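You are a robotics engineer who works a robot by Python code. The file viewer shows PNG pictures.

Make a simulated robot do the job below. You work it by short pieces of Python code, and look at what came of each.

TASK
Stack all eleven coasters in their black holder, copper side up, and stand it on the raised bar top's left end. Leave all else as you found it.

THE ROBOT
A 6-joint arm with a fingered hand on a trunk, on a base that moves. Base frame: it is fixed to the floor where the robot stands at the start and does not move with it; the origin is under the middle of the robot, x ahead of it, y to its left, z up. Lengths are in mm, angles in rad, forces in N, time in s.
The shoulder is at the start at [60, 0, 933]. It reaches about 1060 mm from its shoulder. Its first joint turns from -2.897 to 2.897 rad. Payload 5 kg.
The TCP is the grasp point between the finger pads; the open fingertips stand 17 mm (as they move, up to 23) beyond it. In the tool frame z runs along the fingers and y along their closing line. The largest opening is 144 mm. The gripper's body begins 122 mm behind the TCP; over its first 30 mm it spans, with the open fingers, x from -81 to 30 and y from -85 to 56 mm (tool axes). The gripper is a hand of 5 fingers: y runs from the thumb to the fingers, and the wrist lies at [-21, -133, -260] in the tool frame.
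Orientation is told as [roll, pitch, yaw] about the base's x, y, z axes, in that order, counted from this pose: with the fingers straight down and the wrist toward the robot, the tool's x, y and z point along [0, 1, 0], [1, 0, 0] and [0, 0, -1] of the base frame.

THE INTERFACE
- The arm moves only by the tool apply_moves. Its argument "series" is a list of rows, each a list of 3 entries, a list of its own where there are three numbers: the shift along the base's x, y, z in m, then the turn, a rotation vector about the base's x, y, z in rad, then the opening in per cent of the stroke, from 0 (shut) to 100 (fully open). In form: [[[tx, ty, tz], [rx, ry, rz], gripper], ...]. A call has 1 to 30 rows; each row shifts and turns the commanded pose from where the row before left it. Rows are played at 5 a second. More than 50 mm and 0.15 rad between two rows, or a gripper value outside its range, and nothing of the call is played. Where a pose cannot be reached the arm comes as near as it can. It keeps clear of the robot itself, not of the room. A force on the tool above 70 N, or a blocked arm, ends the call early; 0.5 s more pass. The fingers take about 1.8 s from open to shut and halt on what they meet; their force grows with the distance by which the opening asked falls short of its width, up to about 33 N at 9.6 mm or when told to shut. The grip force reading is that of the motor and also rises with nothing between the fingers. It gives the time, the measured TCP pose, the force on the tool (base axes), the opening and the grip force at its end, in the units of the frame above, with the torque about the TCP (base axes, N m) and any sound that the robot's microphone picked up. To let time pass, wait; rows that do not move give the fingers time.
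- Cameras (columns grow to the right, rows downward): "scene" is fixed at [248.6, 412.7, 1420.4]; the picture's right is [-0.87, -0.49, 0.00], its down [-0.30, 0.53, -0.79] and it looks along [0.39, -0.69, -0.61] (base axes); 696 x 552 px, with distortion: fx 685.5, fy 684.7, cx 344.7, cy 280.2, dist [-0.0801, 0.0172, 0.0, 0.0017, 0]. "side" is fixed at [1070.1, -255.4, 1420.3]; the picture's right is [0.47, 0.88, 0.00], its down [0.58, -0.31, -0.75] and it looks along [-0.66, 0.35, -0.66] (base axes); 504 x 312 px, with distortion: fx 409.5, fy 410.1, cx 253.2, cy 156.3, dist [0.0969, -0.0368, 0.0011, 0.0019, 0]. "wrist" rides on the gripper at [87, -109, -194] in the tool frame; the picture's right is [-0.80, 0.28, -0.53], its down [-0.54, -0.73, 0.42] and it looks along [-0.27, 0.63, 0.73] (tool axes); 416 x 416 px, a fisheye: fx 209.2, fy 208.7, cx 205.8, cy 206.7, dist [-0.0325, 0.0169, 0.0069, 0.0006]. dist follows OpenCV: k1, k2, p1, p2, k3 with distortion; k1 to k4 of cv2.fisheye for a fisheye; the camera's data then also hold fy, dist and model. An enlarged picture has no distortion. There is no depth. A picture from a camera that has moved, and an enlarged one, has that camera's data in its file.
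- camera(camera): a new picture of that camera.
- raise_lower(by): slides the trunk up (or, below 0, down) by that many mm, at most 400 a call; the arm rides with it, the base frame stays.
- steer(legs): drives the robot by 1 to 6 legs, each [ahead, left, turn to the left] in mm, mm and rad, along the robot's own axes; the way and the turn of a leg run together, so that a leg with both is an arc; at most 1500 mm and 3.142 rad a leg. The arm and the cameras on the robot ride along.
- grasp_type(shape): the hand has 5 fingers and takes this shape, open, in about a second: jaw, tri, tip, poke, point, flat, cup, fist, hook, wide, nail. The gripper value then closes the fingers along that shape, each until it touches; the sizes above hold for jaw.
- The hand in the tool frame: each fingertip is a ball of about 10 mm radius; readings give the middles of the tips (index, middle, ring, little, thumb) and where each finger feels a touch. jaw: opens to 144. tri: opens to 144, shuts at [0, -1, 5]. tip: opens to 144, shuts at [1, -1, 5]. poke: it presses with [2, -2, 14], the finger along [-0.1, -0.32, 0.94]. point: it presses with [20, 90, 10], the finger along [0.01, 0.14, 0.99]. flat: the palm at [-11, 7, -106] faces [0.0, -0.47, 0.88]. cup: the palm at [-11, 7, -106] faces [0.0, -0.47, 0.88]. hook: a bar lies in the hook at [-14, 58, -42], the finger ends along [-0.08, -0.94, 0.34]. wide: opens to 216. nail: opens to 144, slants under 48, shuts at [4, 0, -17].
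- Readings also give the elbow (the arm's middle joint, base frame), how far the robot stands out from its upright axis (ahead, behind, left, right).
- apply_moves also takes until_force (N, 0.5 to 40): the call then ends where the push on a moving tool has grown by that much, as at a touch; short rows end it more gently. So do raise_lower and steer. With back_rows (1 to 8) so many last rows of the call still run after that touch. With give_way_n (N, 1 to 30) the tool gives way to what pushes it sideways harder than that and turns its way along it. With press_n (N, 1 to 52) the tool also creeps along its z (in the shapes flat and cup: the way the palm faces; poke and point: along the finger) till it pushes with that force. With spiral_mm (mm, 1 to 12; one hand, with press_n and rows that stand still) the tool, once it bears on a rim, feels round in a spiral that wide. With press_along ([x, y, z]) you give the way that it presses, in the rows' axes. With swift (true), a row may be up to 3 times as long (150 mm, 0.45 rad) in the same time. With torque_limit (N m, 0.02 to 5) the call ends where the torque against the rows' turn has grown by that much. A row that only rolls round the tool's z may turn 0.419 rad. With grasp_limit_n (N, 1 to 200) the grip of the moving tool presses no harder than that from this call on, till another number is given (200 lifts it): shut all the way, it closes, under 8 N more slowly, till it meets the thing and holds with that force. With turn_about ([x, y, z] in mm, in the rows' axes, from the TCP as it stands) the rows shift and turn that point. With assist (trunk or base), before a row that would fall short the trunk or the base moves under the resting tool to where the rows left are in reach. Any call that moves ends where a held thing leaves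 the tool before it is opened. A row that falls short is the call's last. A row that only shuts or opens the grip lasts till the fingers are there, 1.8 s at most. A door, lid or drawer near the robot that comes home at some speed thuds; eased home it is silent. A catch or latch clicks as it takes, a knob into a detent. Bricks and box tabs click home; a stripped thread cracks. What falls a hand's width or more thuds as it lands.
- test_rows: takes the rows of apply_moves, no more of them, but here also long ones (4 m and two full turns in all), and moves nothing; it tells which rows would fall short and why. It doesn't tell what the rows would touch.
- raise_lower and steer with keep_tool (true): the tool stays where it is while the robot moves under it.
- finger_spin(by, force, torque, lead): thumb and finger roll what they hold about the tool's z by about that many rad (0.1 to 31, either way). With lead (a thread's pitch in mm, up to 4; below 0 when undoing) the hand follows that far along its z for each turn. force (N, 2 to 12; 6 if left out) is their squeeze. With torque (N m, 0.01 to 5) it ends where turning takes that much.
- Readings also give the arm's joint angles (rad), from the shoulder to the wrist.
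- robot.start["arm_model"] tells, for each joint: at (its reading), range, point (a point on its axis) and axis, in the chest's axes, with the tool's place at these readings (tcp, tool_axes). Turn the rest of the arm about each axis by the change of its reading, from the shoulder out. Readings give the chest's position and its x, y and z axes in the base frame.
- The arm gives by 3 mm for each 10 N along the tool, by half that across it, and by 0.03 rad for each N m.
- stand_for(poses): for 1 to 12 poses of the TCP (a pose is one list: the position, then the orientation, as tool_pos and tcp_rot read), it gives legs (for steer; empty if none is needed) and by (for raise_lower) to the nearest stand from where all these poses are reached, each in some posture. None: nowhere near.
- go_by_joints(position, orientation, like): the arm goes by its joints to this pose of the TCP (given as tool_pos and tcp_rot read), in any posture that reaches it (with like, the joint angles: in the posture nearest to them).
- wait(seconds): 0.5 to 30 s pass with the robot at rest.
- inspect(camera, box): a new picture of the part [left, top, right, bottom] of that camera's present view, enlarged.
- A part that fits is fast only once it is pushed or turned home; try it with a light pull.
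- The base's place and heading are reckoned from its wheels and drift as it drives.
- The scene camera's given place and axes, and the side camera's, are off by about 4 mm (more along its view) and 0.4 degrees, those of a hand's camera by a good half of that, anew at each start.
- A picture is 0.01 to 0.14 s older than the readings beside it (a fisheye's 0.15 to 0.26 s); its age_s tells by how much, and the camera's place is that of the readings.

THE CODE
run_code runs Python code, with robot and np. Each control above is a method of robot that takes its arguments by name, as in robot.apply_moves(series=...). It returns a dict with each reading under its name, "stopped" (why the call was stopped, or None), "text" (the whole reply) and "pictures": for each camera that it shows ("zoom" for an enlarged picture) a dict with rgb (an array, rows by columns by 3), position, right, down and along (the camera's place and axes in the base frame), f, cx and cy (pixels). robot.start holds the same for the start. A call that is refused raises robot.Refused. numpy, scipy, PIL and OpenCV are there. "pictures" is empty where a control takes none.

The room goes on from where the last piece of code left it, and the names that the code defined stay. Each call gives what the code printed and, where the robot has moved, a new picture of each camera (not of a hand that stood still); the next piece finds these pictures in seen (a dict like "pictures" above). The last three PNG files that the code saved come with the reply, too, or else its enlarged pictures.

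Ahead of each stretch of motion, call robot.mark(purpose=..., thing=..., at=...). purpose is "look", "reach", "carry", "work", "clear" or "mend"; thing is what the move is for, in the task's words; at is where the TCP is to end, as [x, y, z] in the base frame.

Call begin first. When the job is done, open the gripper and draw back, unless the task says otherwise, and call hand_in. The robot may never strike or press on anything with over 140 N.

Request:
begin()

```text
The code runs in /workdir/runs/start0.
clock: 0.0
tool_pos: [384.3, -334.2, 1001.0]
tcp_rot: [-0.001, 0.0, 0.001]
contact_force: [0.7, 0.5, -0.1]
ft_torque: [-0.05, -0.02, -0.01]
width: 143.9
finger_force: 0.1
shape: jaw
fingertips: [[9.6, 80.6, 4.9], [-16.1, 81.9, 6.8], [-39.0, 83.6, -0.1], [-61.2, 80.1, -26.2], [-0.5, -82.7, 2.8]]
joint angles: [1.077, -0.133, 0.0, 1.866, 0.237, 1.354, -1.644]
elbow: [55.2, 8.8, 1288.5]
trunk travel left (down, up): [-342.0, 248.0]
robot x, y, heading: [0.8, -2.3, -0.001]
stands out: [492.0, 319.0, 319.0, 423.0]
chest position: [0.8, -0.2, 932.3]
chest axes: [[1.0, 0.0, -0.0002], [0.0, 1.0, 0.0004], [0.0002, -0.0004, 1.0]]
at 0 s; pictures: scene, wrist, side
```

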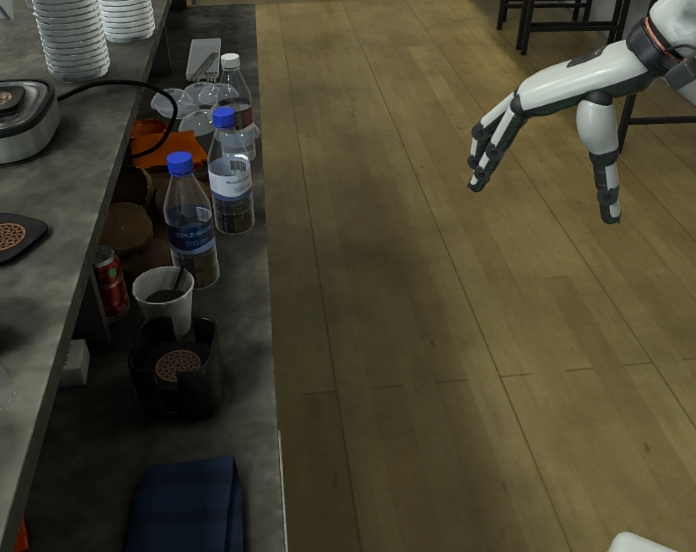

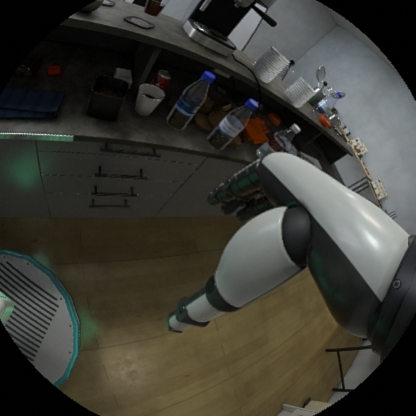

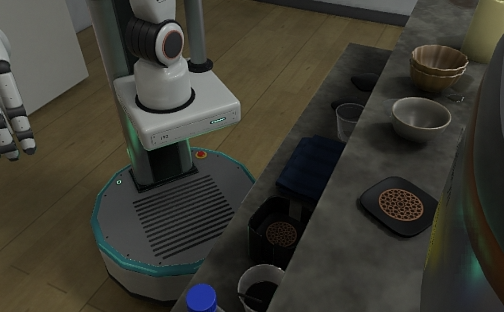

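```python
import numpy as np, cv2, json
from PIL import Image
print(robot.start.keys())
for k,v in robot.start.items():
    if k not in('pictures','text'): print(k, v)
for k,p in robot.start['pictures'].items():
    print(k,{a:b for a,b in p.items() if a!='rgb'})
def save(rgb,name,scale=1,gamma=1):
    im=rgb
    if gamma!=1: im=(255*(im/255.)**gamma).astype(np.uint8)
    if scale!=1: im=cv2.resize(im,None,fx=scale,fy=scale,interpolation=cv2.INTER_CUBIC)
    Image.fromarray(im).save(name)
P=robot.start['pictures']
save(P['scene']['rgb'],'a.png',2,0.6)
save(P['side']['rgb'],'b.png',3,0.6)
save(P['wrist']['rgb'],'c.png',3,0.6)
```

```text
dict_keys(['stopped', 'text', 'clock', 'tool_pos', 'tcp_rot', 'contact_force', 'ft_torque', 'width', 'finger_force', 'shape', 'fingertips', 'joint angles', 'elbow', 'trunk travel left (down, up)', 'robot x, y, heading', 'stands out', 'chest position', 'chest axes', 'pictures', 'arm_model'])
stopped None
clock 0.0
tool_pos [384.3, -334.2, 1001.0]
tcp_rot [-0.001, 0.0, 0.001]
contact_force [0.7, 0.5, -0.1]
ft_torque [-0.05, -0.02, -0.01]
width 143.9
finger_force 0.1
shape jaw
fingertips [[9.6, 80.6, 4.9], [-16.1, 81.9, 6.8], [-39.0, 83.6, -0.1], [-61.2, 80.1, -26.2], [-0.5, -82.7, 2.8]]
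joint angles [1.077, -0.133, 0.0, 1.866, 0.237, 1.354, -1.644]
elbow [55.2, 8.8, 1288.5]
trunk travel left (down, up) [-342.0, 248.0]
robot x, y, heading [0.8, -2.3, -0.001]
stands out [492.0, 319.0, 319.0, 423.0]
chest position [0.8, -0.2, 932.3]
chest axes [[1.0, 0.0, -0.0002], [0.0, 1.0, 0.0004], [0.0002, -0.0004, 1.0]]
arm_model {'at': [1.07722, -0.13265, 0.0, 1.86628, 0.23719, 1.35455, -1.64497], 'range': [[-2.86234, 2.86234], [-1.46608, 2.05949], [0.0, 0.0], [0.03491, 2.56563], [-2.86234, 2.86234], [-2.86234, 2.86234], [-3.00197, 3.00197]], 'point': [[59.9, 0.3, -171.4], [59.8, 0.3, 0.3], [53.2, 12.7, 105.4], [56.0, 7.5, 356.0], [120.4, -112.1, 373.5], [250.8, -354.6, 328.4], [292.9, -354.7, 272.4]], 'axis': [[0.0002, -0.0004, -1.0], [0.8807, 0.4737, 0.0], [0.0, 0.0, 0.0], [0.8807, 0.4737, 0.0], [0.4675, -0.8691, -0.1616], [0.9907, -0.0649, 0.12], [0.6016, -0.0009, -0.7988]], 'slides': [False, False, False, False, False, False, False], 'tcp': [384.1, -333.5, 68.1], 'tool_axes': [[0.0009, 1.0, -0.0004], [1.0, -0.0009, -0.0003], [-0.0003, -0.0004, -1.0]]}
scene {'position': array([ 248.6,  412.7, 1420.4]), 'right': array([-0.8722, -0.4892,  0.    ]), 'down': array([-0.3   ,  0.5348, -0.7899]), 'along': array([ 0.3864, -0.6889, -0.6132]), 'f': 685.5, 'cx': 344.7, 'cy': 280.2, 'fy': 684.7, 'dist': array([-0.0801,  0.0172,  0.    ,  0.0017,  0.    ]), 'model': 'radial', 'age_s': 0.104}
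wrist {'position': array([ 278.1, -247.9, 1194.1]), 'right': array([ 0.2838, -0.7963,  0.5341]), 'down': array([-0.7269, -0.5419, -0.4217]), 'along': array([ 0.6253, -0.2685, -0.7327]), 'f': 209.2, 'cx': 205.8, 'cy': 206.7, 'fy': 208.7, 'dist': array([-0.0325,  0.0169,  0.0069,  0.0006]), 'model': 'fisheye', 'age_s': 0.17}
side {'position': array([1070.1, -255.4, 1420.3]), 'right': array([0.4729, 0.8811, 0.    ]), 'down': array([ 0.5826, -0.3127, -0.7502]), 'along': array([-0.661 ,  0.3547, -0.6612]), 'f': 409.5, 'cx': 253.2, 'cy': 156.3, 'fy': 410.1, 'dist': array([ 0.0969, -0.0368,  0.0011,  0.0019,  0.    ]), 'model': 'radial', 'age_s': 0.085}
at 0 s; pictures: a.png, b.png, c.png
```

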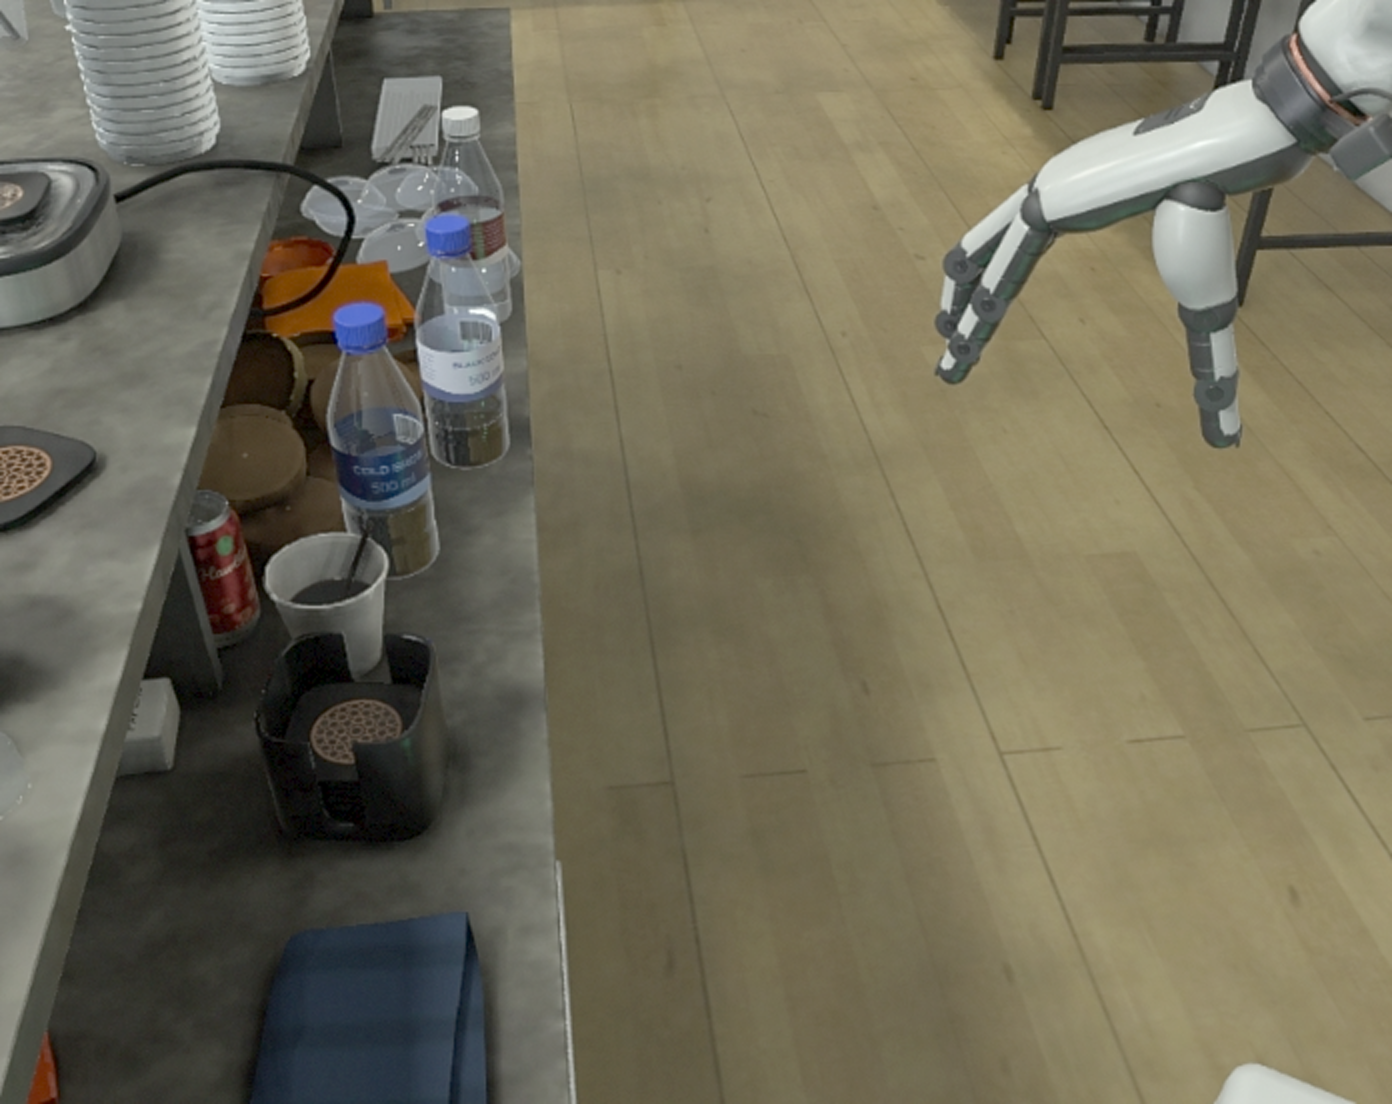

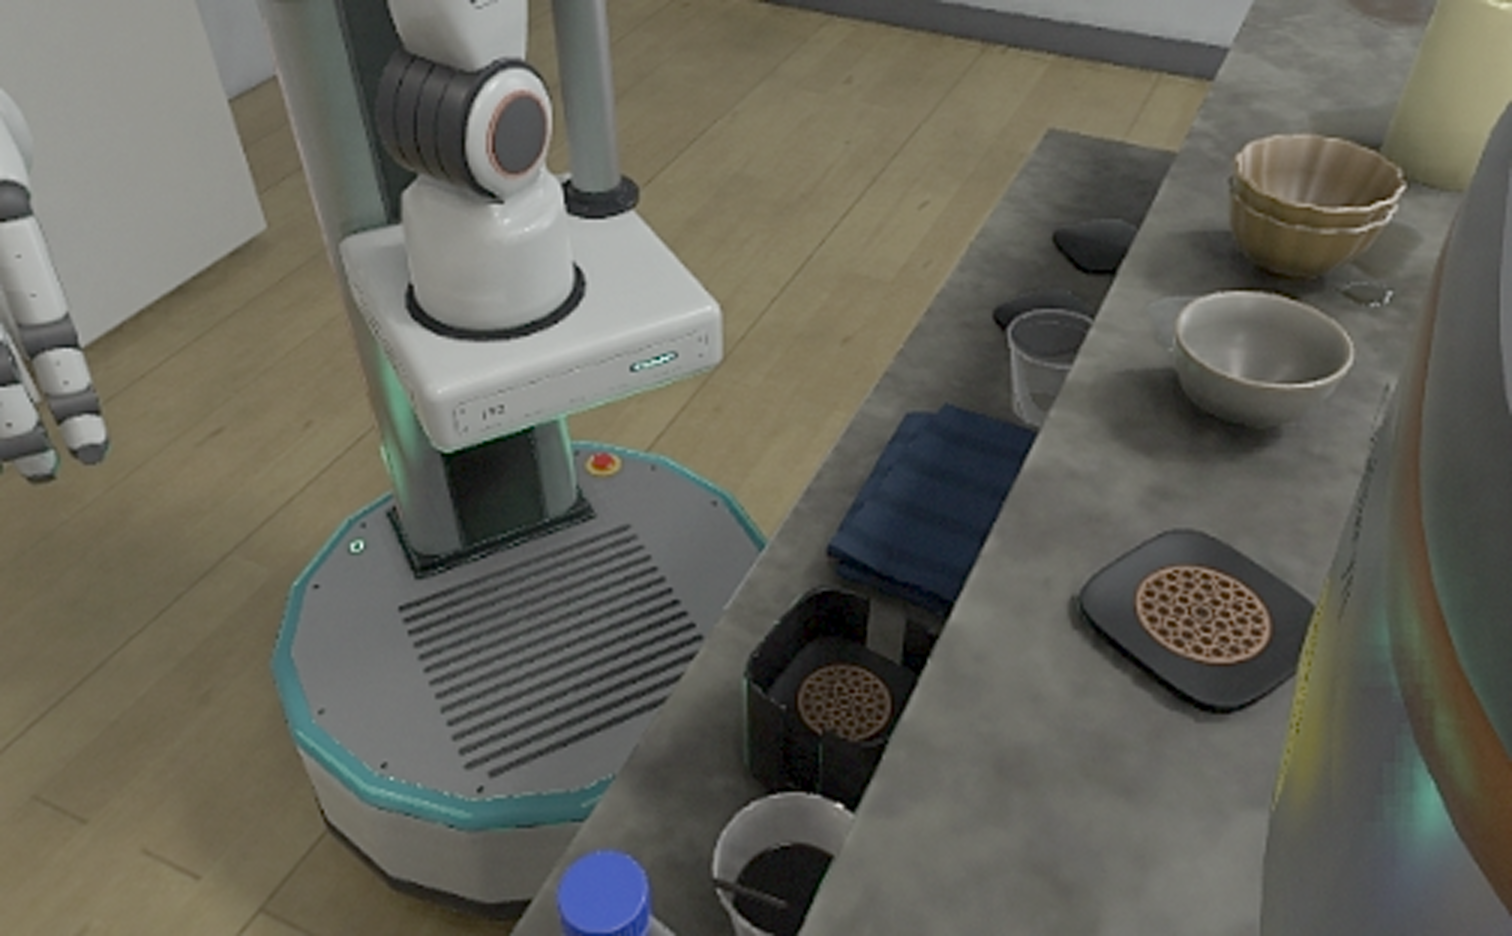

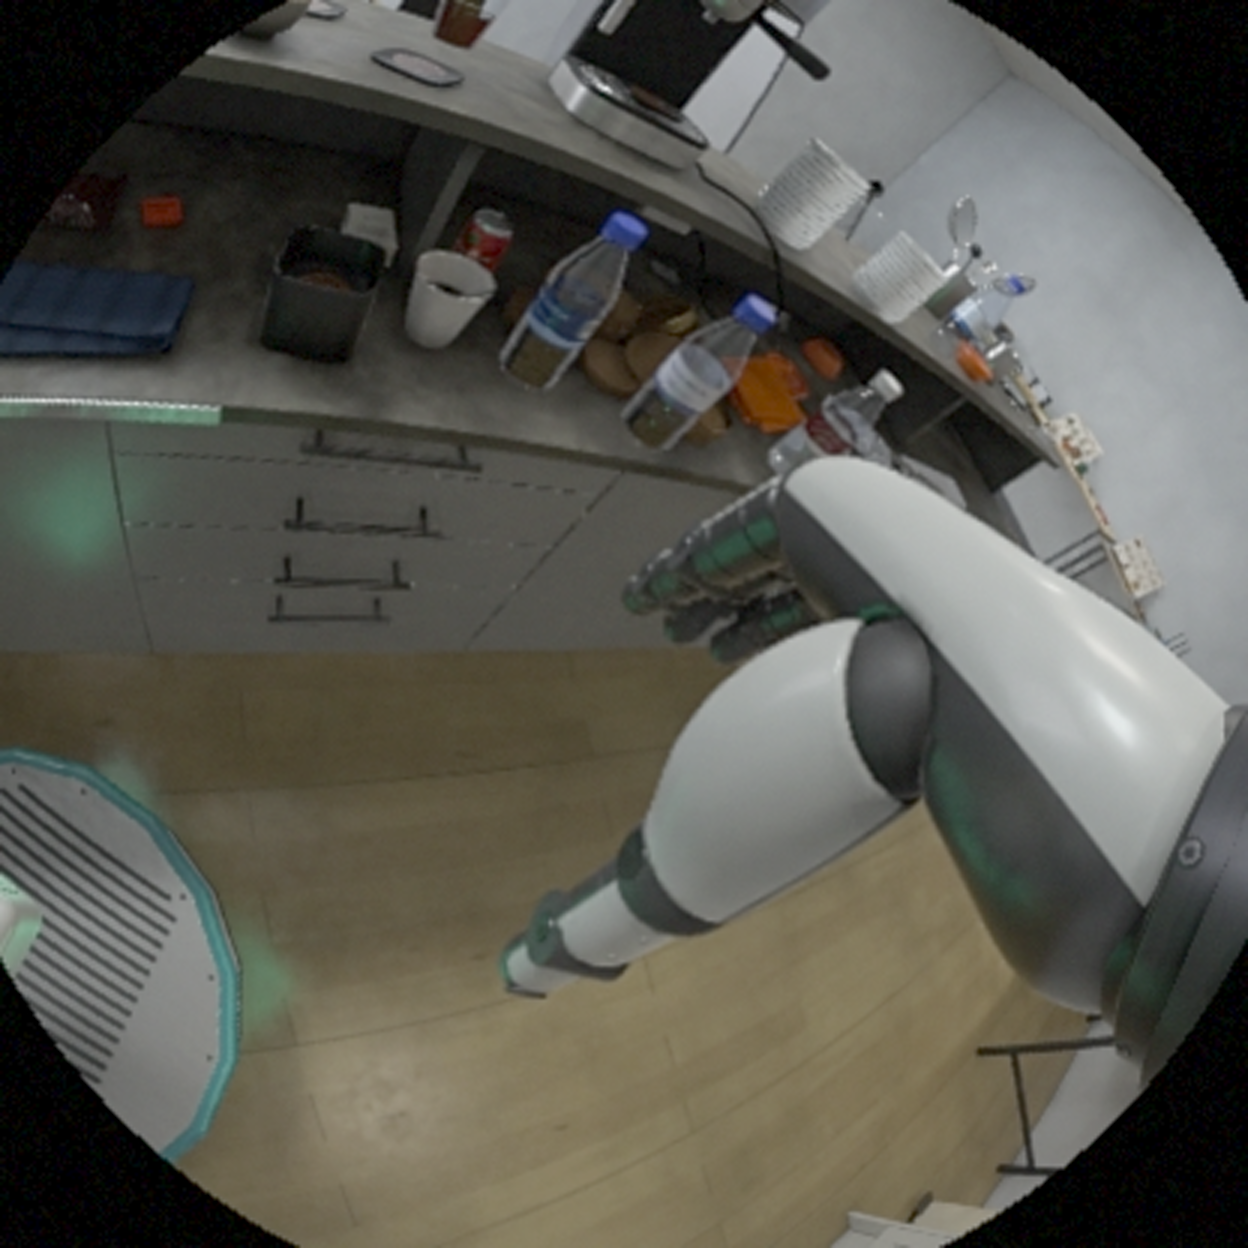

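```python
def insp(cam,box,name,gamma=0.6):
    r=robot.inspect(camera=cam,box=box)
    z=r['pictures']['zoom']
    save(z['rgb'],name,1,gamma)
    print(name,z['rgb'].shape,{a:b for a,b in z.items() if a!='rgb'})
    return z
z1=insp('scene',[115,305,235,425],'a.png',0.45)
z2=insp('side',[230,180,330,280],'b.png',0.45)
z3=insp('side',[310,50,410,150],'c.png',0.55)
```

```text
a.png (549, 696, 3) {'position': array([ 248.6,  412.7, 1420.4]), 'right': array([-0.8722, -0.4892,  0.    ]), 'down': array([-0.3   ,  0.5348, -0.7899]), 'along': array([ 0.3864, -0.6889, -0.6132]), 'f': 3082.7, 'cx': 1119.5, 'cy': -111.9, 'age_s': 0.104}
b.png (313, 504, 3) {'position': array([1070.1, -255.4, 1420.3]), 'right': array([0.4729, 0.8811, 0.    ]), 'down': array([ 0.5826, -0.3127, -0.7502]), 'along': array([-0.661 ,  0.3547, -0.6612]), 'f': 1296.0, 'cx': 167.7, 'cy': -74.7, 'age_s': 0.085}
c.png (313, 504, 3) {'position': array([1070.1, -255.4, 1420.3]), 'right': array([0.4729, 0.8811, 0.    ]), 'down': array([ 0.5826, -0.3127, -0.7502]), 'along': array([-0.661 ,  0.3547, -0.6612]), 'f': 1291.8, 'cx': -80.6, 'cy': 332.2, 'age_s': 0.085}
at 0 s; pictures: a.png, b.png, c.png
```

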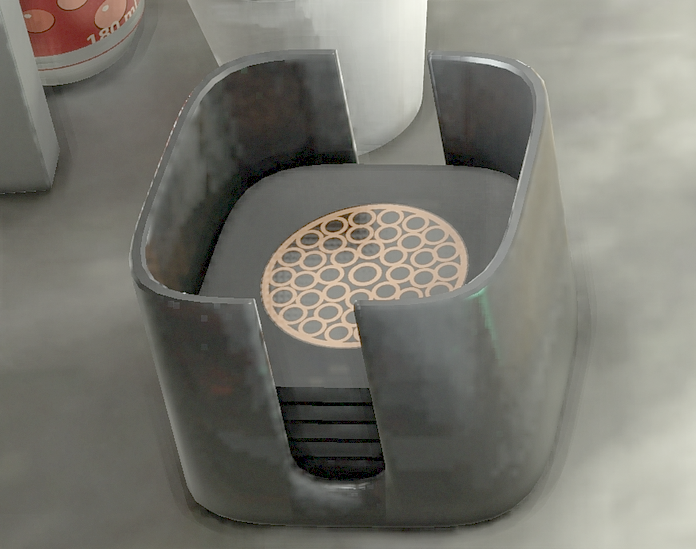

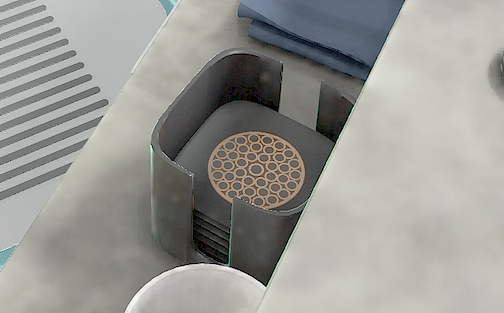

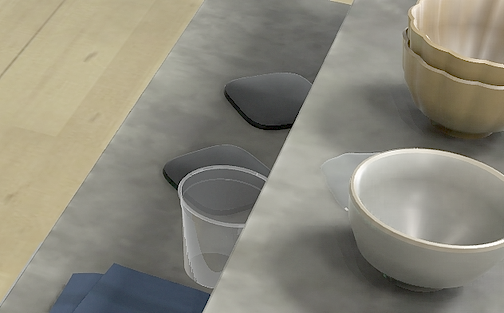

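```python
z1=insp('scene',[150,370,200,420],'a.png',0.4)
z2=insp('scene',[0,50,130,280],'b.png',0.6)
z3=insp('side',[370,0,504,140],'c.png',0.7)
```

```text
a.png (549, 696, 3) {'position': array([ 248.6,  412.7, 1420.4]), 'right': array([-0.8722, -0.4892,  0.    ]), 'down': array([-0.3   ,  0.5348, -0.7899]), 'along': array([ 0.3864, -0.6889, -0.6132]), 'f': 7368.7, 'cx': 2189.2, 'cy': -971.5, 'age_s': 0.104}
b.png (549, 696, 3) {'position': array([ 248.6,  412.7, 1420.4]), 'right': array([-0.8722, -0.4892,  0.    ]), 'down': array([-0.3   ,  0.5348, -0.7899]), 'along': array([ 0.3864, -0.6889, -0.6132]), 'f': 1584.8, 'cx': 855.3, 'cy': 549.4, 'age_s': 0.104}
c.png (313, 504, 3) {'position': array([1070.1, -255.4, 1420.3]), 'right': array([0.4729, 0.8811, 0.    ]), 'down': array([ 0.5826, -0.3127, -0.7502]), 'along': array([-0.661 ,  0.3547, -0.6612]), 'f': 932.4, 'cx': -65.1, 'cy': 348.7, 'age_s': 0.085}
at 0 s; pictures: a.png, b.png, c.png
```

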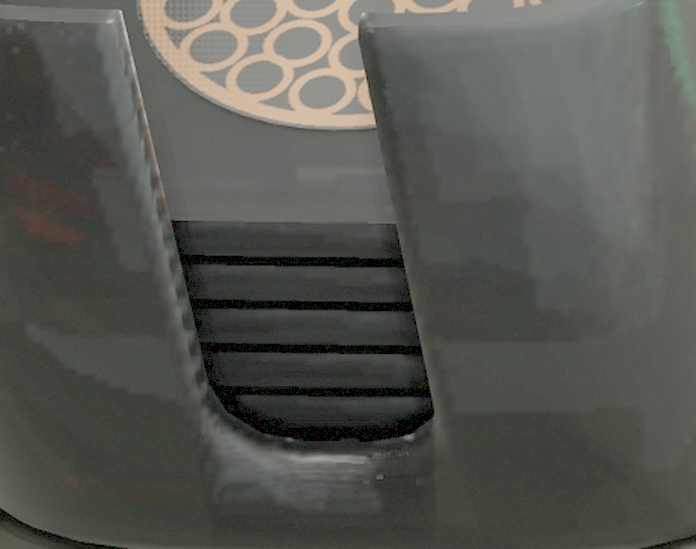

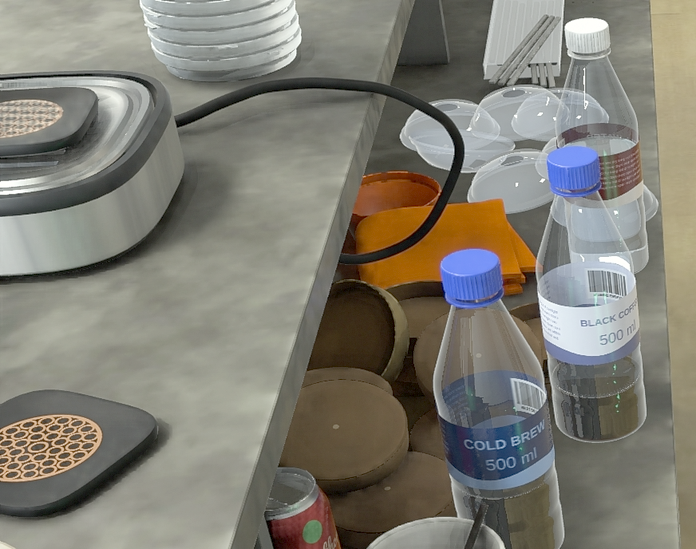

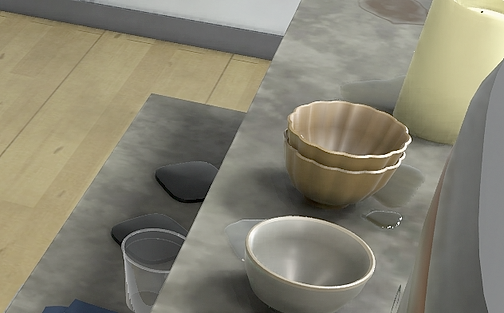

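```python
z1=insp('wrist',[60,0,170,70],'a.png',0.7)
z2=insp('wrist',[160,0,270,80],'b.png',0.7)
z3=insp('wrist',[0,30,140,140],'c.png',0.5)
```

```text
a.png (416, 416, 3) {'position': array([ 278.1, -247.9, 1194.1]), 'right': array([ 0.2838, -0.7963,  0.5341]), 'down': array([-0.7269, -0.5419, -0.4217]), 'along': array([ 0.6253, -0.2685, -0.7327]), 'f': 214.7, 'cx': 460.1, 'cy': 460.1, 'age_s': 0.17}
b.png (416, 416, 3) {'position': array([ 278.1, -247.9, 1194.1]), 'right': array([ 0.2838, -0.7963,  0.5341]), 'down': array([-0.7269, -0.5419, -0.4217]), 'along': array([ 0.6253, -0.2685, -0.7327]), 'f': 445.4, 'cx': 173.2, 'cy': 729.3, 'age_s': 0.17}
c.png (416, 416, 3) {'position': array([ 278.1, -247.9, 1194.1]), 'right': array([ 0.2838, -0.7963,  0.5341]), 'down': array([-0.7269, -0.5419, -0.4217]), 'along': array([ 0.6253, -0.2685, -0.7327]), 'f': 230.5, 'cx': 494.1, 'cy': 494.1, 'age_s': 0.17}
at 0 s; pictures: a.png, b.png, c.png
```

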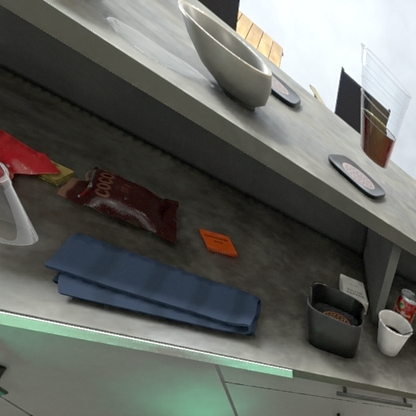

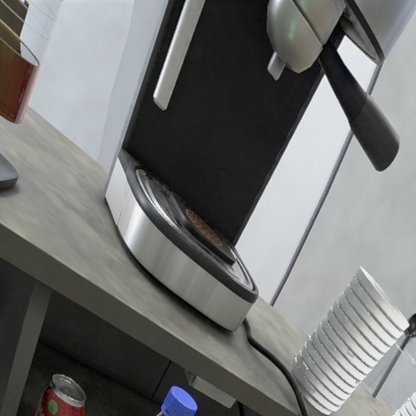

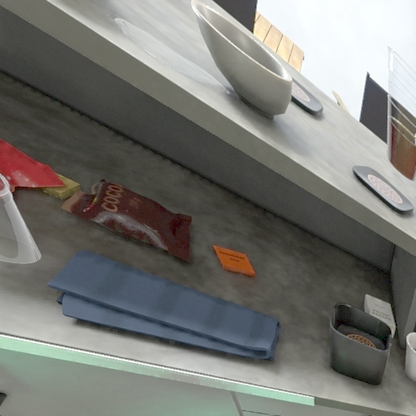

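```python
def ray(p,u,v):
    x=(u-p['cx'])/p['f']; y=(v-p['cy'])/p.get('fy',p['f'])
    m=p.get('model')
    if m=='radial':
        q=cv2.undistortPoints(np.array([[[x,y]]],float),np.eye(3),np.array(p['dist'],float))[0,0]; x,y=q
        d=np.array([x,y,1.])
    elif m=='fisheye':
        td=np.hypot(x,y); k=p['dist']; t=td
        for _ in range(30):
            t=td/(1+k[0]*t**2+k[1]*t**4+k[2]*t**6+k[3]*t**8)
        d=np.array([np.sin(t)*x/max(td,1e-9),np.sin(t)*y/max(td,1e-9),np.cos(t)])
    else: d=np.array([x,y,1.])
    w=d[0]*np.array(p['right'])+d[1]*np.array(p['down'])+d[2]*np.array(p['along'])
    return np.array(p['position'],float),w/np.linalg.norm(w)
def onz(p,u,v,z):
    o,d=ray(p,u,v); return o+d*(z-o[2])/d[2]
def tri(*obs):
    A=np.zeros((3,3));b=np.zeros(3);R=[]
    for p,u,v in obs:
        o,d=ray(p,u,v);M=np.eye(3)-np.outer(d,d);A+=M;b+=M@o;R.append((o,M))
    X=np.linalg.solve(A,b)
    return X.round(1),[round(float(np.linalg.norm(M@(X-o))),1) for o,M in R]
def proj(p,X):
    X=np.atleast_2d(np.array(X,float))-np.array(p['position'])
    c=np.stack([X@np.array(p['right']),X@np.array(p['down']),X@np.array(p['along'])],1)
    m=p.get('model')
    if m=='fisheye':
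        r=np.hypot(c[:,0],c[:,1]);t=np.arctan2(r,c[:,2]);k=p['dist']
        td=t*(1+k[0]*t**2+k[1]*t**4+k[2]*t**6+k[3]*t**8)
        x=c[:,0]/np.maximum(r,1e-9)*td;y=c[:,1]/np.maximum(r,1e-9)*td
    else:
        x=c[:,0]/c[:,2];y=c[:,1]/c[:,2]
        if m=='radial':
            k1,k2,p1,p2,k3=p['dist'];r2=x*x+y*y;s=1+k1*r2+k2*r2*r2+k3*r2**3
            x,y=x*s+2*p1*x*y+p2*(r2+2*x*x),y*s+p1*(r2+2*y*y)+2*p2*x*y
    return np.stack([x*p['f']+p['cx'],y*p.get('fy',p['f'])+p['cy']],1)
np.set_printoptions(suppress=True,precision=2,linewidth=150)
zs=insp('scene',[115,305,235,425],'a.png',0.45)
zd=insp('side',[240,190,310,270],'b.png',0.45)
zb=insp('side',[350,165,450,245],'c.png',0.6)
print('top coaster centre',tri((zs,365,274),(robot.inspect(camera='side',box=[230,180,330,280])['pictures']['zoom'],256,170)))
```

```text
a.png (549, 696, 3) {'position': array([ 248.6,  412.7, 1420.4]), 'right': array([-0.87, -0.49,  0.  ]), 'down': array([-0.3 ,  0.53, -0.79]), 'along': array([ 0.39, -0.69, -0.61]), 'f': 3082.7, 'cx': 1119.5, 'cy': -111.9, 'age_s': 0.104}
b.png (313, 504, 3) {'position': array([1070.1, -255.4, 1420.3]), 'right': array([0.47, 0.88, 0.  ]), 'down': array([ 0.58, -0.31, -0.75]), 'along': array([-0.66,  0.35, -0.66]), 'f': 1618.7, 'cx': 166.1, 'cy': -132.6, 'age_s': 0.085}
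c.png (313, 504, 3) {'position': array([1070.1, -255.4, 1420.3]), 'right': array([0.47, 0.88, 0.  ]), 'down': array([ 0.58, -0.31, -0.75]), 'along': array([-0.66,  0.35, -0.66]), 'f': 1615.4, 'cx': -316.5, 'cy': -33.2, 'age_s': 0.085}
top coaster centre (array([700.9,   3. , 844.5]), [4.3, 4.3])
at 0 s; pictures: a.png, b.png, c.png
```

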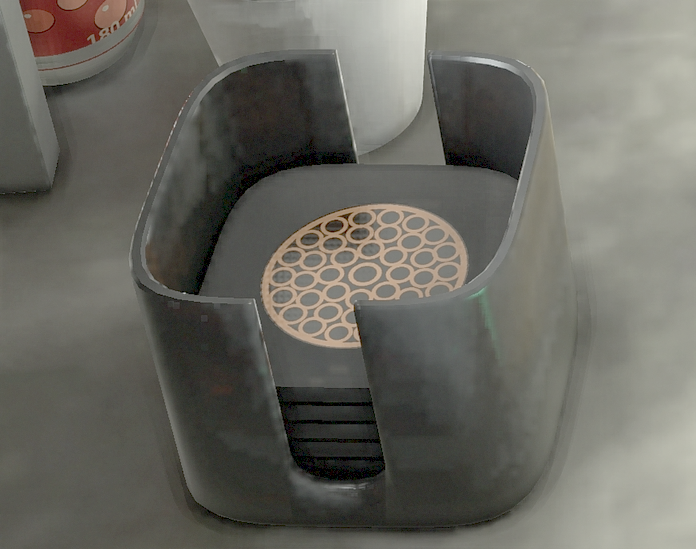

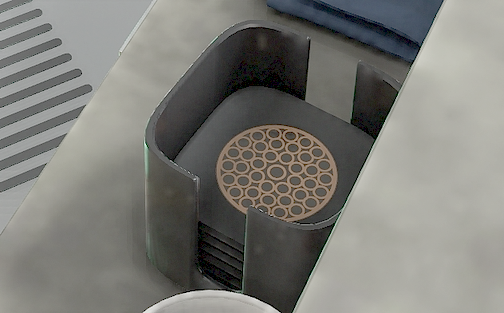

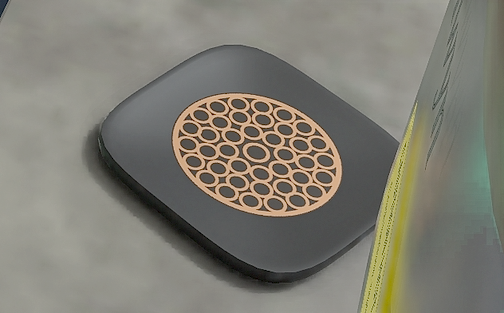

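```python
print('+y slot big x',tri((zs,255,300),(zd,358,62)))
print('+y slot small x',tri((zs,357,303),(zd,309,38)))
print('-y slot big x',tri((zs,335,50),(zd,247,208)))
print('-y slot small x',tri((zs,429,53),(zd,198,178)))
S=P['scene'];D=P['side'];W=P['wrist']
zc=insp('scene',[0,195,70,275],'a.png',0.6)
zc2=insp('scene',[0,70,70,150],'b.png',0.6)
zc3=insp('scene',[440,100,640,240],'c.png',0.6)
```

```text
+y slot big x (array([689.1,  49.7, 881.7]), [3.8, 3.8])
+y slot small x (array([666.9,  38.2, 881.7]), [3.9, 3.9])
-y slot big x (array([734.2, -32.9, 881.1]), [4.5, 4.5])
-y slot small x (array([711.6, -43.6, 881.5]), [4.0, 4.0])
a.png (549, 696, 3) {'position': array([ 248.6,  412.7, 1420.4]), 'right': array([-0.87, -0.49,  0.  ]), 'down': array([-0.3 ,  0.53, -0.79]), 'along': array([ 0.39, -0.69, -0.61]), 'f': 4587.4, 'cx': 2462.4, 'cy': 584.2, 'age_s': 0.104}
b.png (549, 696, 3) {'position': array([ 248.6,  412.7, 1420.4]), 'right': array([-0.87, -0.49,  0.  ]), 'down': array([-0.3 ,  0.53, -0.79]), 'along': array([ 0.39, -0.69, -0.61]), 'f': 4476.3, 'cx': 2415.9, 'cy': 1415.1, 'age_s': 0.104}
c.png (549, 696, 3) {'position': array([ 248.6,  412.7, 1420.4]), 'right': array([-0.87, -0.49,  0.  ]), 'down': array([-0.3 ,  0.53, -0.79]), 'along': array([ 0.39, -0.69, -0.61]), 'f': 2325.2, 'cx': -323.6, 'cy': 654.6, 'age_s': 0.104}
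at 0 s; pictures: a.png, b.png, c.png
```

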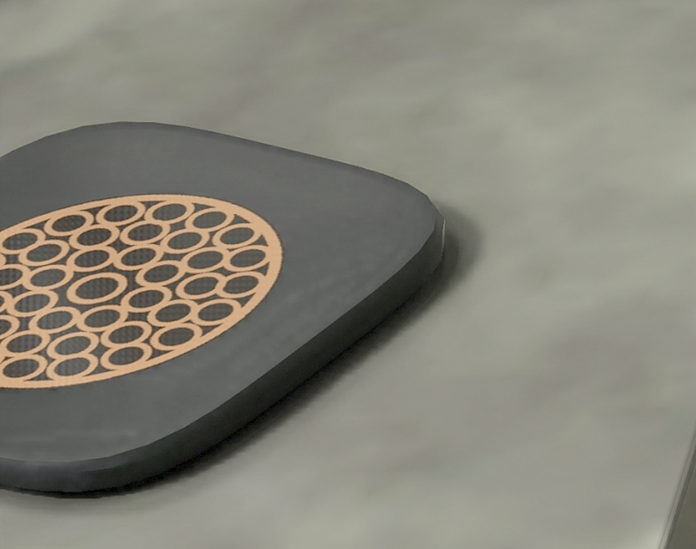

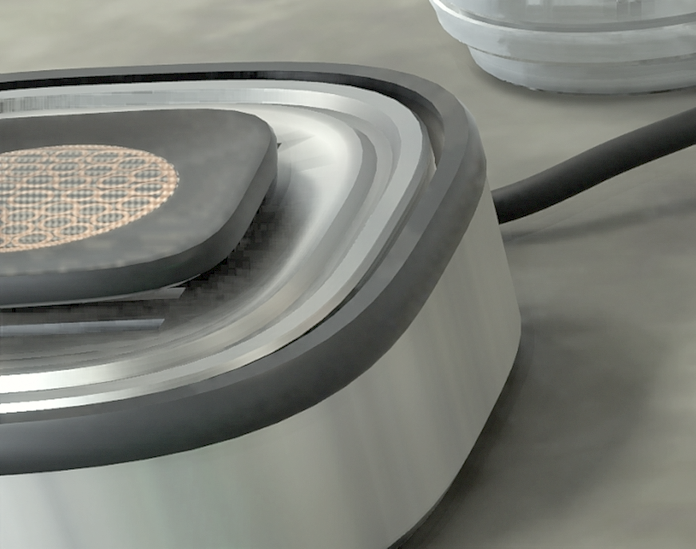

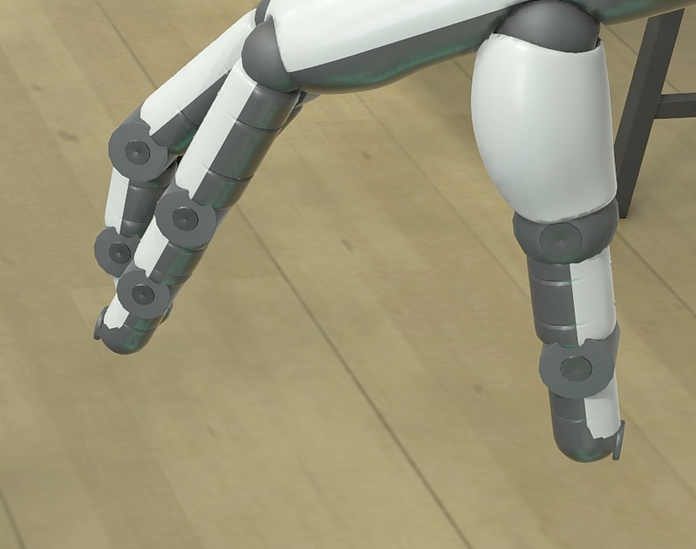

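```python
print('bar coaster centre',tri((zc,97,287),(zb,256,153)))
ft=np.array(robot.start['fingertips']); T=np.array(robot.start['tool_pos'])
R0=np.array([[0,1,0],[1,0,0],[0,0,-1.]]).T
tips=T+ft@R0.T
print(tips, proj(zc3,tips), proj(D,tips), proj(W,tips)*3)
zk=robot.inspect(camera='scene',box=[150,370,200,420])['pictures']['zoom']
# plane of the +y wall's inner face
a=np.array([678,44,881.]);n=np.array([-0.46,0.888,0])
def onplane(p,u,v,a,n):
    o,d=ray(p,u,v);return o+d*((a-o)@n)/(d@n)
print('rim',onplane(zk,362,14,a,n))
a2=onplane(zk,362,14,a,n)
for v in (222,261,305,348,391,437): print(v,onplane(zk,300,v,a2-n*2,n))
print('bottom',onplane(zs,340,526,a2+n*3,n))
print('slot bottom',onplane(zk,320,440,a2,n))
```

```text
bar coaster centre (array([ 846.4,   80.3, 1025.8]), [2.8, 2.8])
[[ 464.9 -324.6  996.1]
 [ 466.2 -350.3  994.2]
 [ 467.9 -373.2 1001.1]
 [ 464.4 -395.4 1027.2]
 [ 301.6 -334.7  998.2]] [[146.06 315.95]
 [166.15 289.75]
 [184.97 246.86]
 [222.88 162.95]
 [611.45 414.21]] [[ 31.87 148.3 ]
 [ 13.92 154.82]
 [ -4.97 156.79]
 [-30.5  146.65]
 [ 13.46  97.5 ]] [[635.91 596.35]
 [677.8  626.64]
 [724.22 643.97]
 [794.87 652.57]
 [529.46 962.5 ]]
rim [670.89  40.32 880.79]
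222 [682.56  44.11 847.53]
261 [683.4   44.55 841.54]
305 [684.36  45.04 834.72]
348 [685.31  45.53 827.98]
391 [686.27  46.03 821.17]
437 [687.3   46.57 813.8 ]
bottom [683.26  50.1  800.84]
slot bottom [683.77  46.99 815.71]
at 0 s; pictures: 018_zoom.png
```

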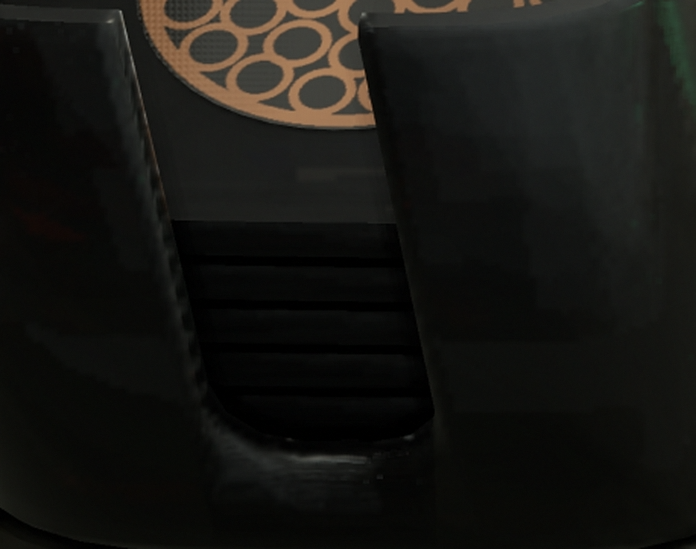

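```python
e1=onz(S,256,5,800);e2=onz(S,278,430,800);e3=onz(D,350,43,800);e4=onz(D,172,311,800)
print('counter edge',e1,e2,e3,e4)
b1=onz(S,167,10,1019);b2=onz(S,5,510,1019);b3=onz(D,418,0,1019);b4=onz(D,268,311,1019)
print('bar edge',b1,b2,b3,b4)
for a_,b_ in((e1,e2),(e4,e3),(b1,b2),(b4,b3),(e1,e3),(b1,b3)):
    d=b_-a_;print(np.degrees(np.arctan2(d[1],d[0]))-90)
```

```text
counter edge [ 1577.93 -1383.65   800.  ] [568.56   0.   800.  ] [105.28 622.26 800.  ] [ 715.42 -211.56  800.  ]
bar edge [1250.39 -639.04 1019.  ] [ 578.57  297.81 1019.  ] [ 343.2   601.47 1019.  ] [ 887.61 -140.34 1019.  ]
36.1105517582087
36.1943723872911
35.644429649843985
36.274398412555215
36.28438447905839
36.17790408312942
at 0 s; pictures: none, as the robot has not moved
```

```python
TH=np.radians(36.2);U=np.array([np.cos(TH),np.sin(TH),0]);V=np.array([-np.sin(TH),np.cos(TH),0]);Z=np.array([0,0,1.])
def c2b(u,v,z): return u*U+v*V+z*Z
def b2c(X): X=np.array(X,float); return np.stack([X@U,X@V,X@Z],-1)
def ortho(p,z,u0,u1,v0,v1,s=1.,gamma=0.6,grid=100):
    # picture: up = +u, left = +v
    uu=np.arange(u1,u0,-1/s);vv=np.arange(v1,v0,-1/s)
    VV,UU=np.meshgrid(vv,uu)
    X=UU[...,None]*U+VV[...,None]*V+z*Z
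    q=proj(p,X.reshape(-1,3)).reshape(*UU.shape,2).astype(np.float32)
    dd=(X-np.array(p['position']));dd/=np.linalg.norm(dd,axis=-1,keepdims=True)
    ok=dd@np.array(p['along'])>(0.05 if p.get('model')=='fisheye' else 0.7 if p.get('model') else 0.05)
    im=cv2.remap(p['rgb'],q[...,0],q[...,1],cv2.INTER_CUBIC);im[~ok]=0
    im=(255*(im/255.)**gamma).astype(np.uint8).copy()
    if grid:
        for g in range(int(np.ceil(u0/grid))*grid,int(u1),grid):
            y=int((u1-g)*s);im[y:y+1,::3]=(0,255,255);cv2.putText(im,str(g),(2,y-2),0,0.4,(255,255,0),1)
        for g in range(int(np.ceil(v0/grid))*grid,int(v1),grid):
            x=int((v1-g)*s);im[::3,x:x+1]=(0,255,255);cv2.putText(im,str(g),(x+2,12),0,0.4,(255,255,0),1)
    return im
Image.fromarray(np.vstack([ortho(p,806,400,900,-1000,550,0.9) for p in (D,S,W)])).save('a.png')
Image.fromarray(np.vstack([ortho(p,1025,600,1100,-1000,550,0.9) for p in (D,S,W)])).save('b.png')
print(b2c(S['position']),b2c(D['position']))
```

```text
[ 444.35  186.21 1420.4 ] [ 712.69 -838.1  1420.3 ]
at 0 s; pictures: a.png, b.png
```

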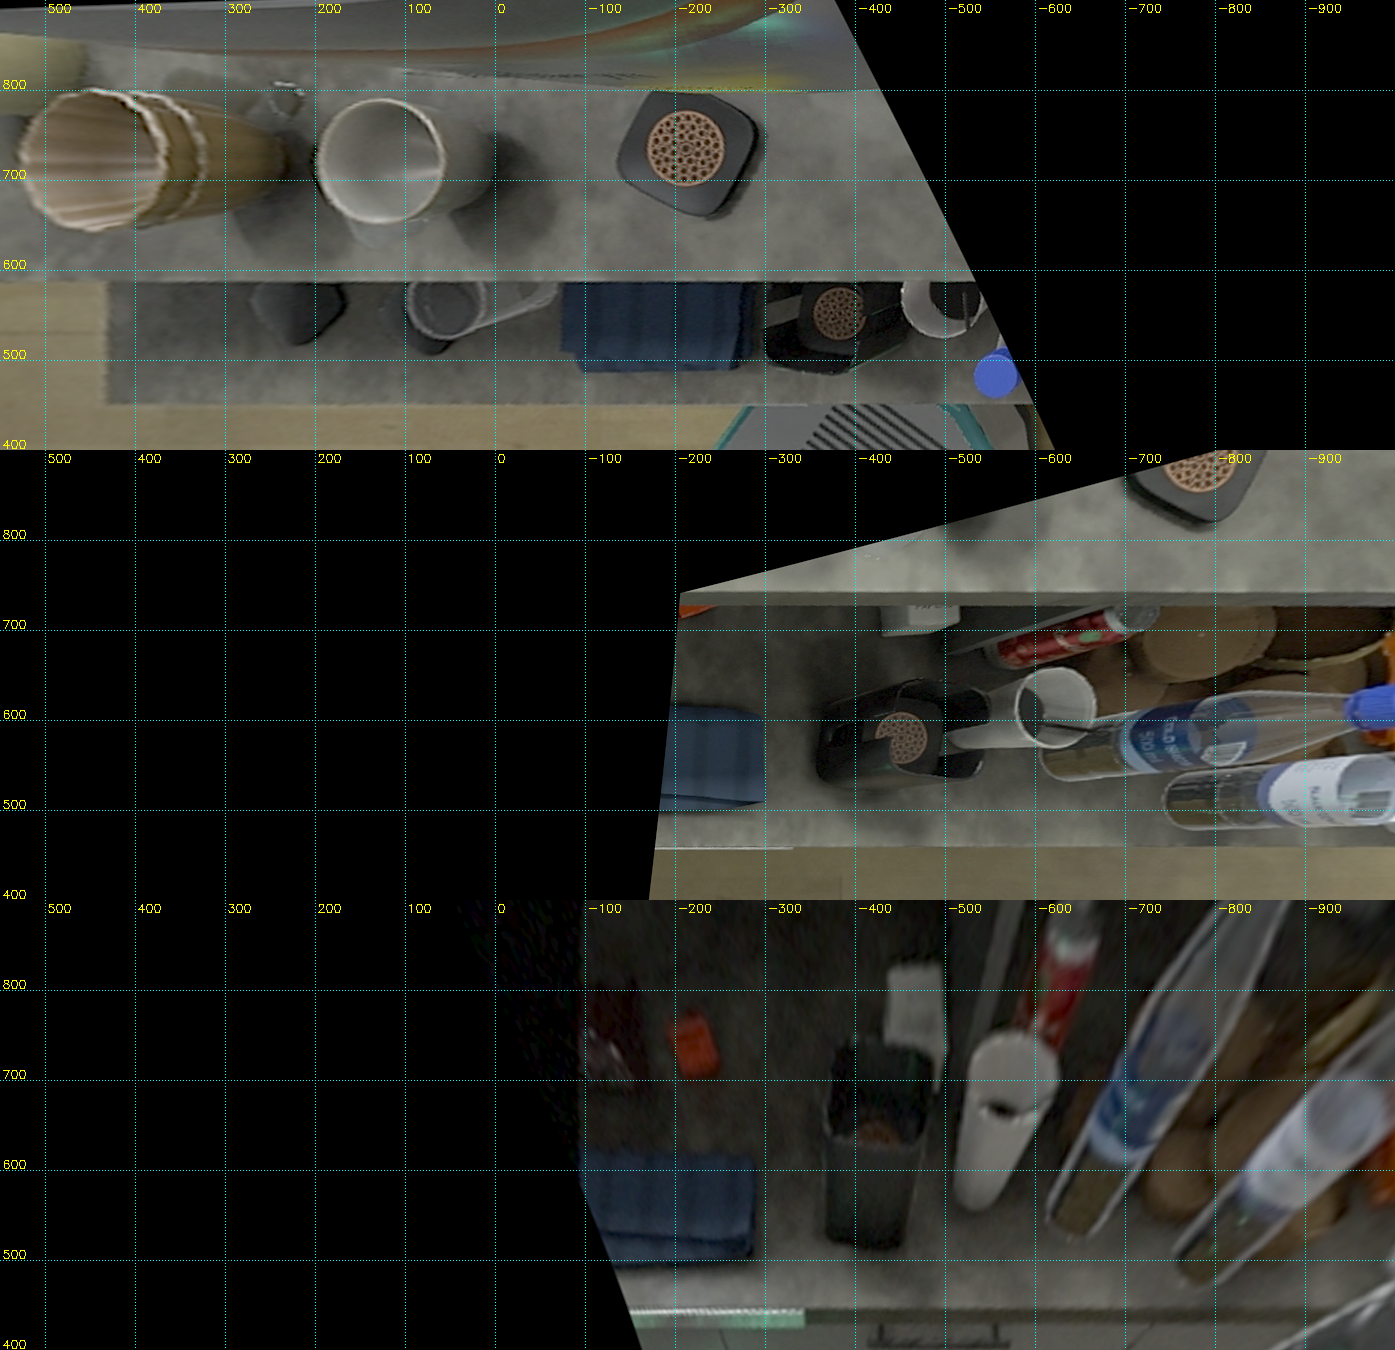

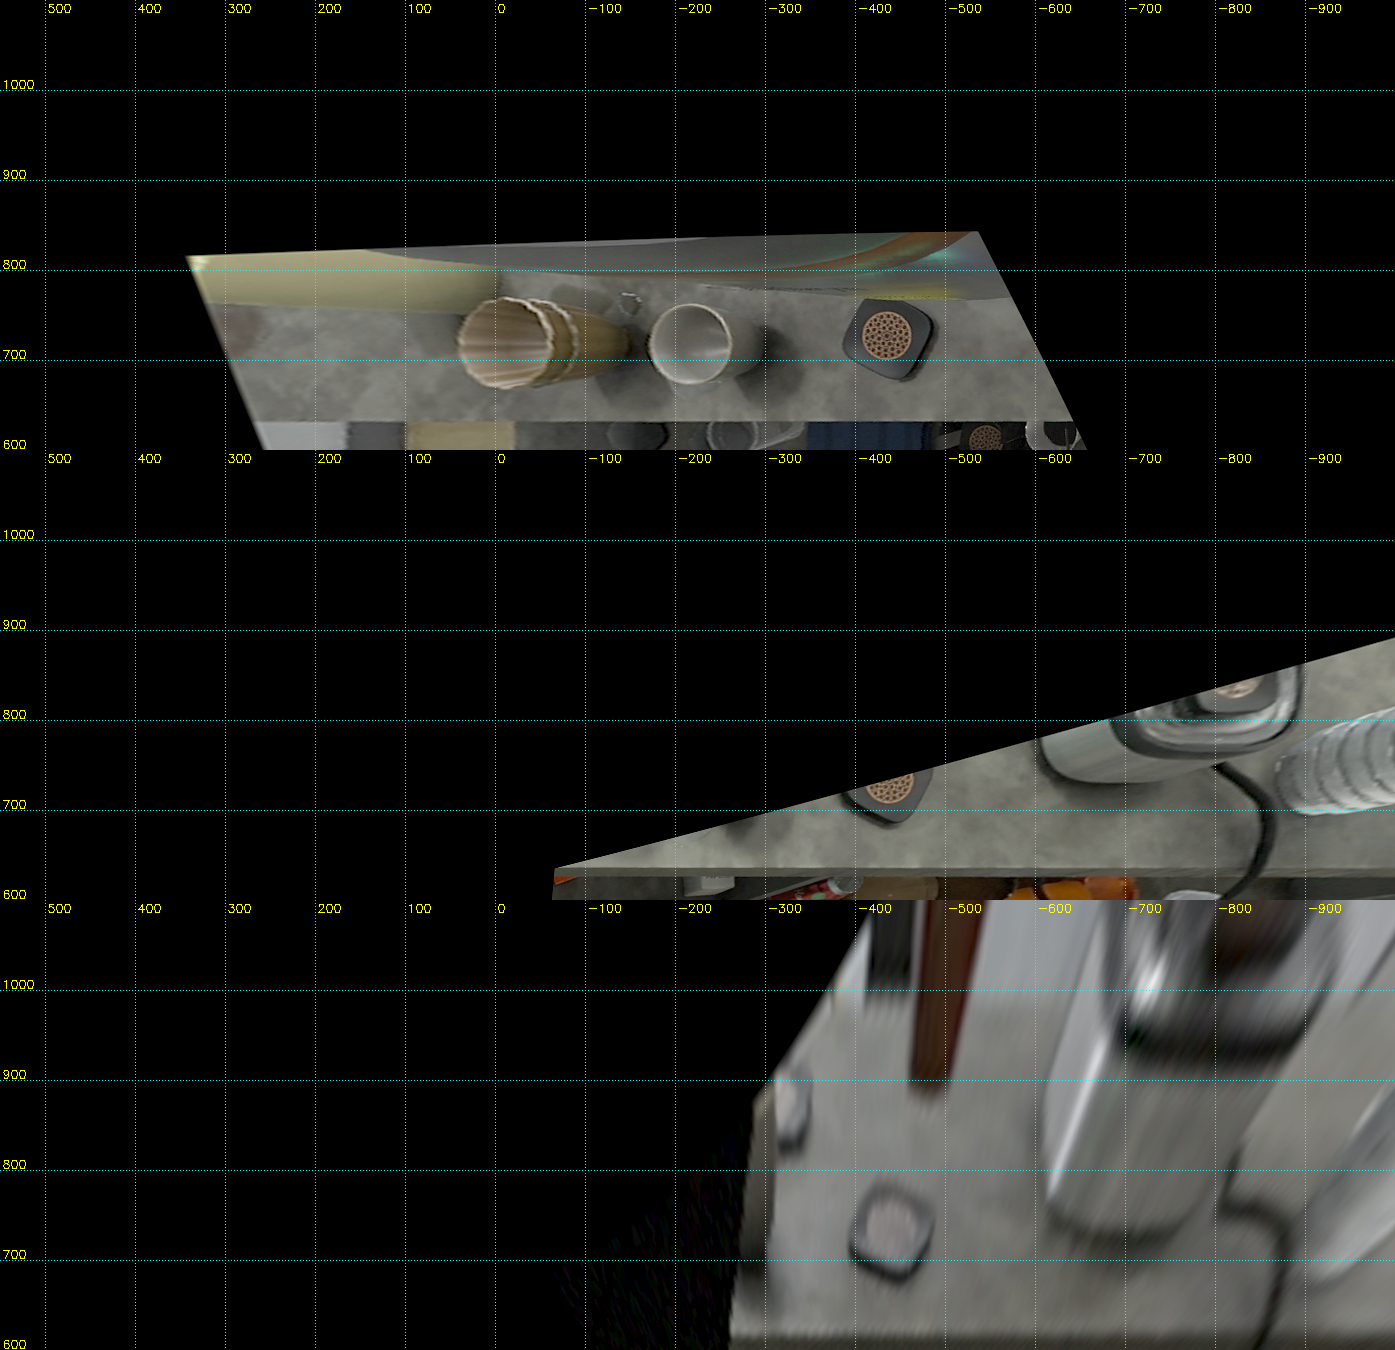

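```python
z1=insp('scene',[110,230,240,360],'a.png',0.6)
z2=insp('side',[160,230,310,312],'b.png',0.6)
z3=insp('wrist',[150,0,290,70],'c.png',0.7)
```

```text
a.png (549, 696, 3) {'position': array([ 248.6,  412.7, 1420.4]), 'right': array([-0.87, -0.49,  0.  ]), 'down': array([-0.3 ,  0.53, -0.79]), 'along': array([ 0.39, -0.69, -0.61]), 'f': 2858.2, 'cx': 1062.1, 'cy': 211.8, 'age_s': 0.104}
b.png (313, 504, 3) {'position': array([1070.1, -255.4, 1420.3]), 'right': array([0.47, 0.88, 0.  ]), 'down': array([ 0.58, -0.31, -0.75]), 'along': array([-0.66,  0.35, -0.66]), 'f': 1384.5, 'cx': 313.0, 'cy': -211.5, 'age_s': 0.085}
c.png (416, 416, 3) {'position': array([ 278.1, -247.9, 1194.1]), 'right': array([ 0.28, -0.8 ,  0.53]), 'down': array([-0.73, -0.54, -0.42]), 'along': array([ 0.63, -0.27, -0.73]), 'f': 368.9, 'cx': 160.3, 'cy': 666.0, 'age_s': 0.17}
at 0 s; pictures: a.png, b.png, c.png
```

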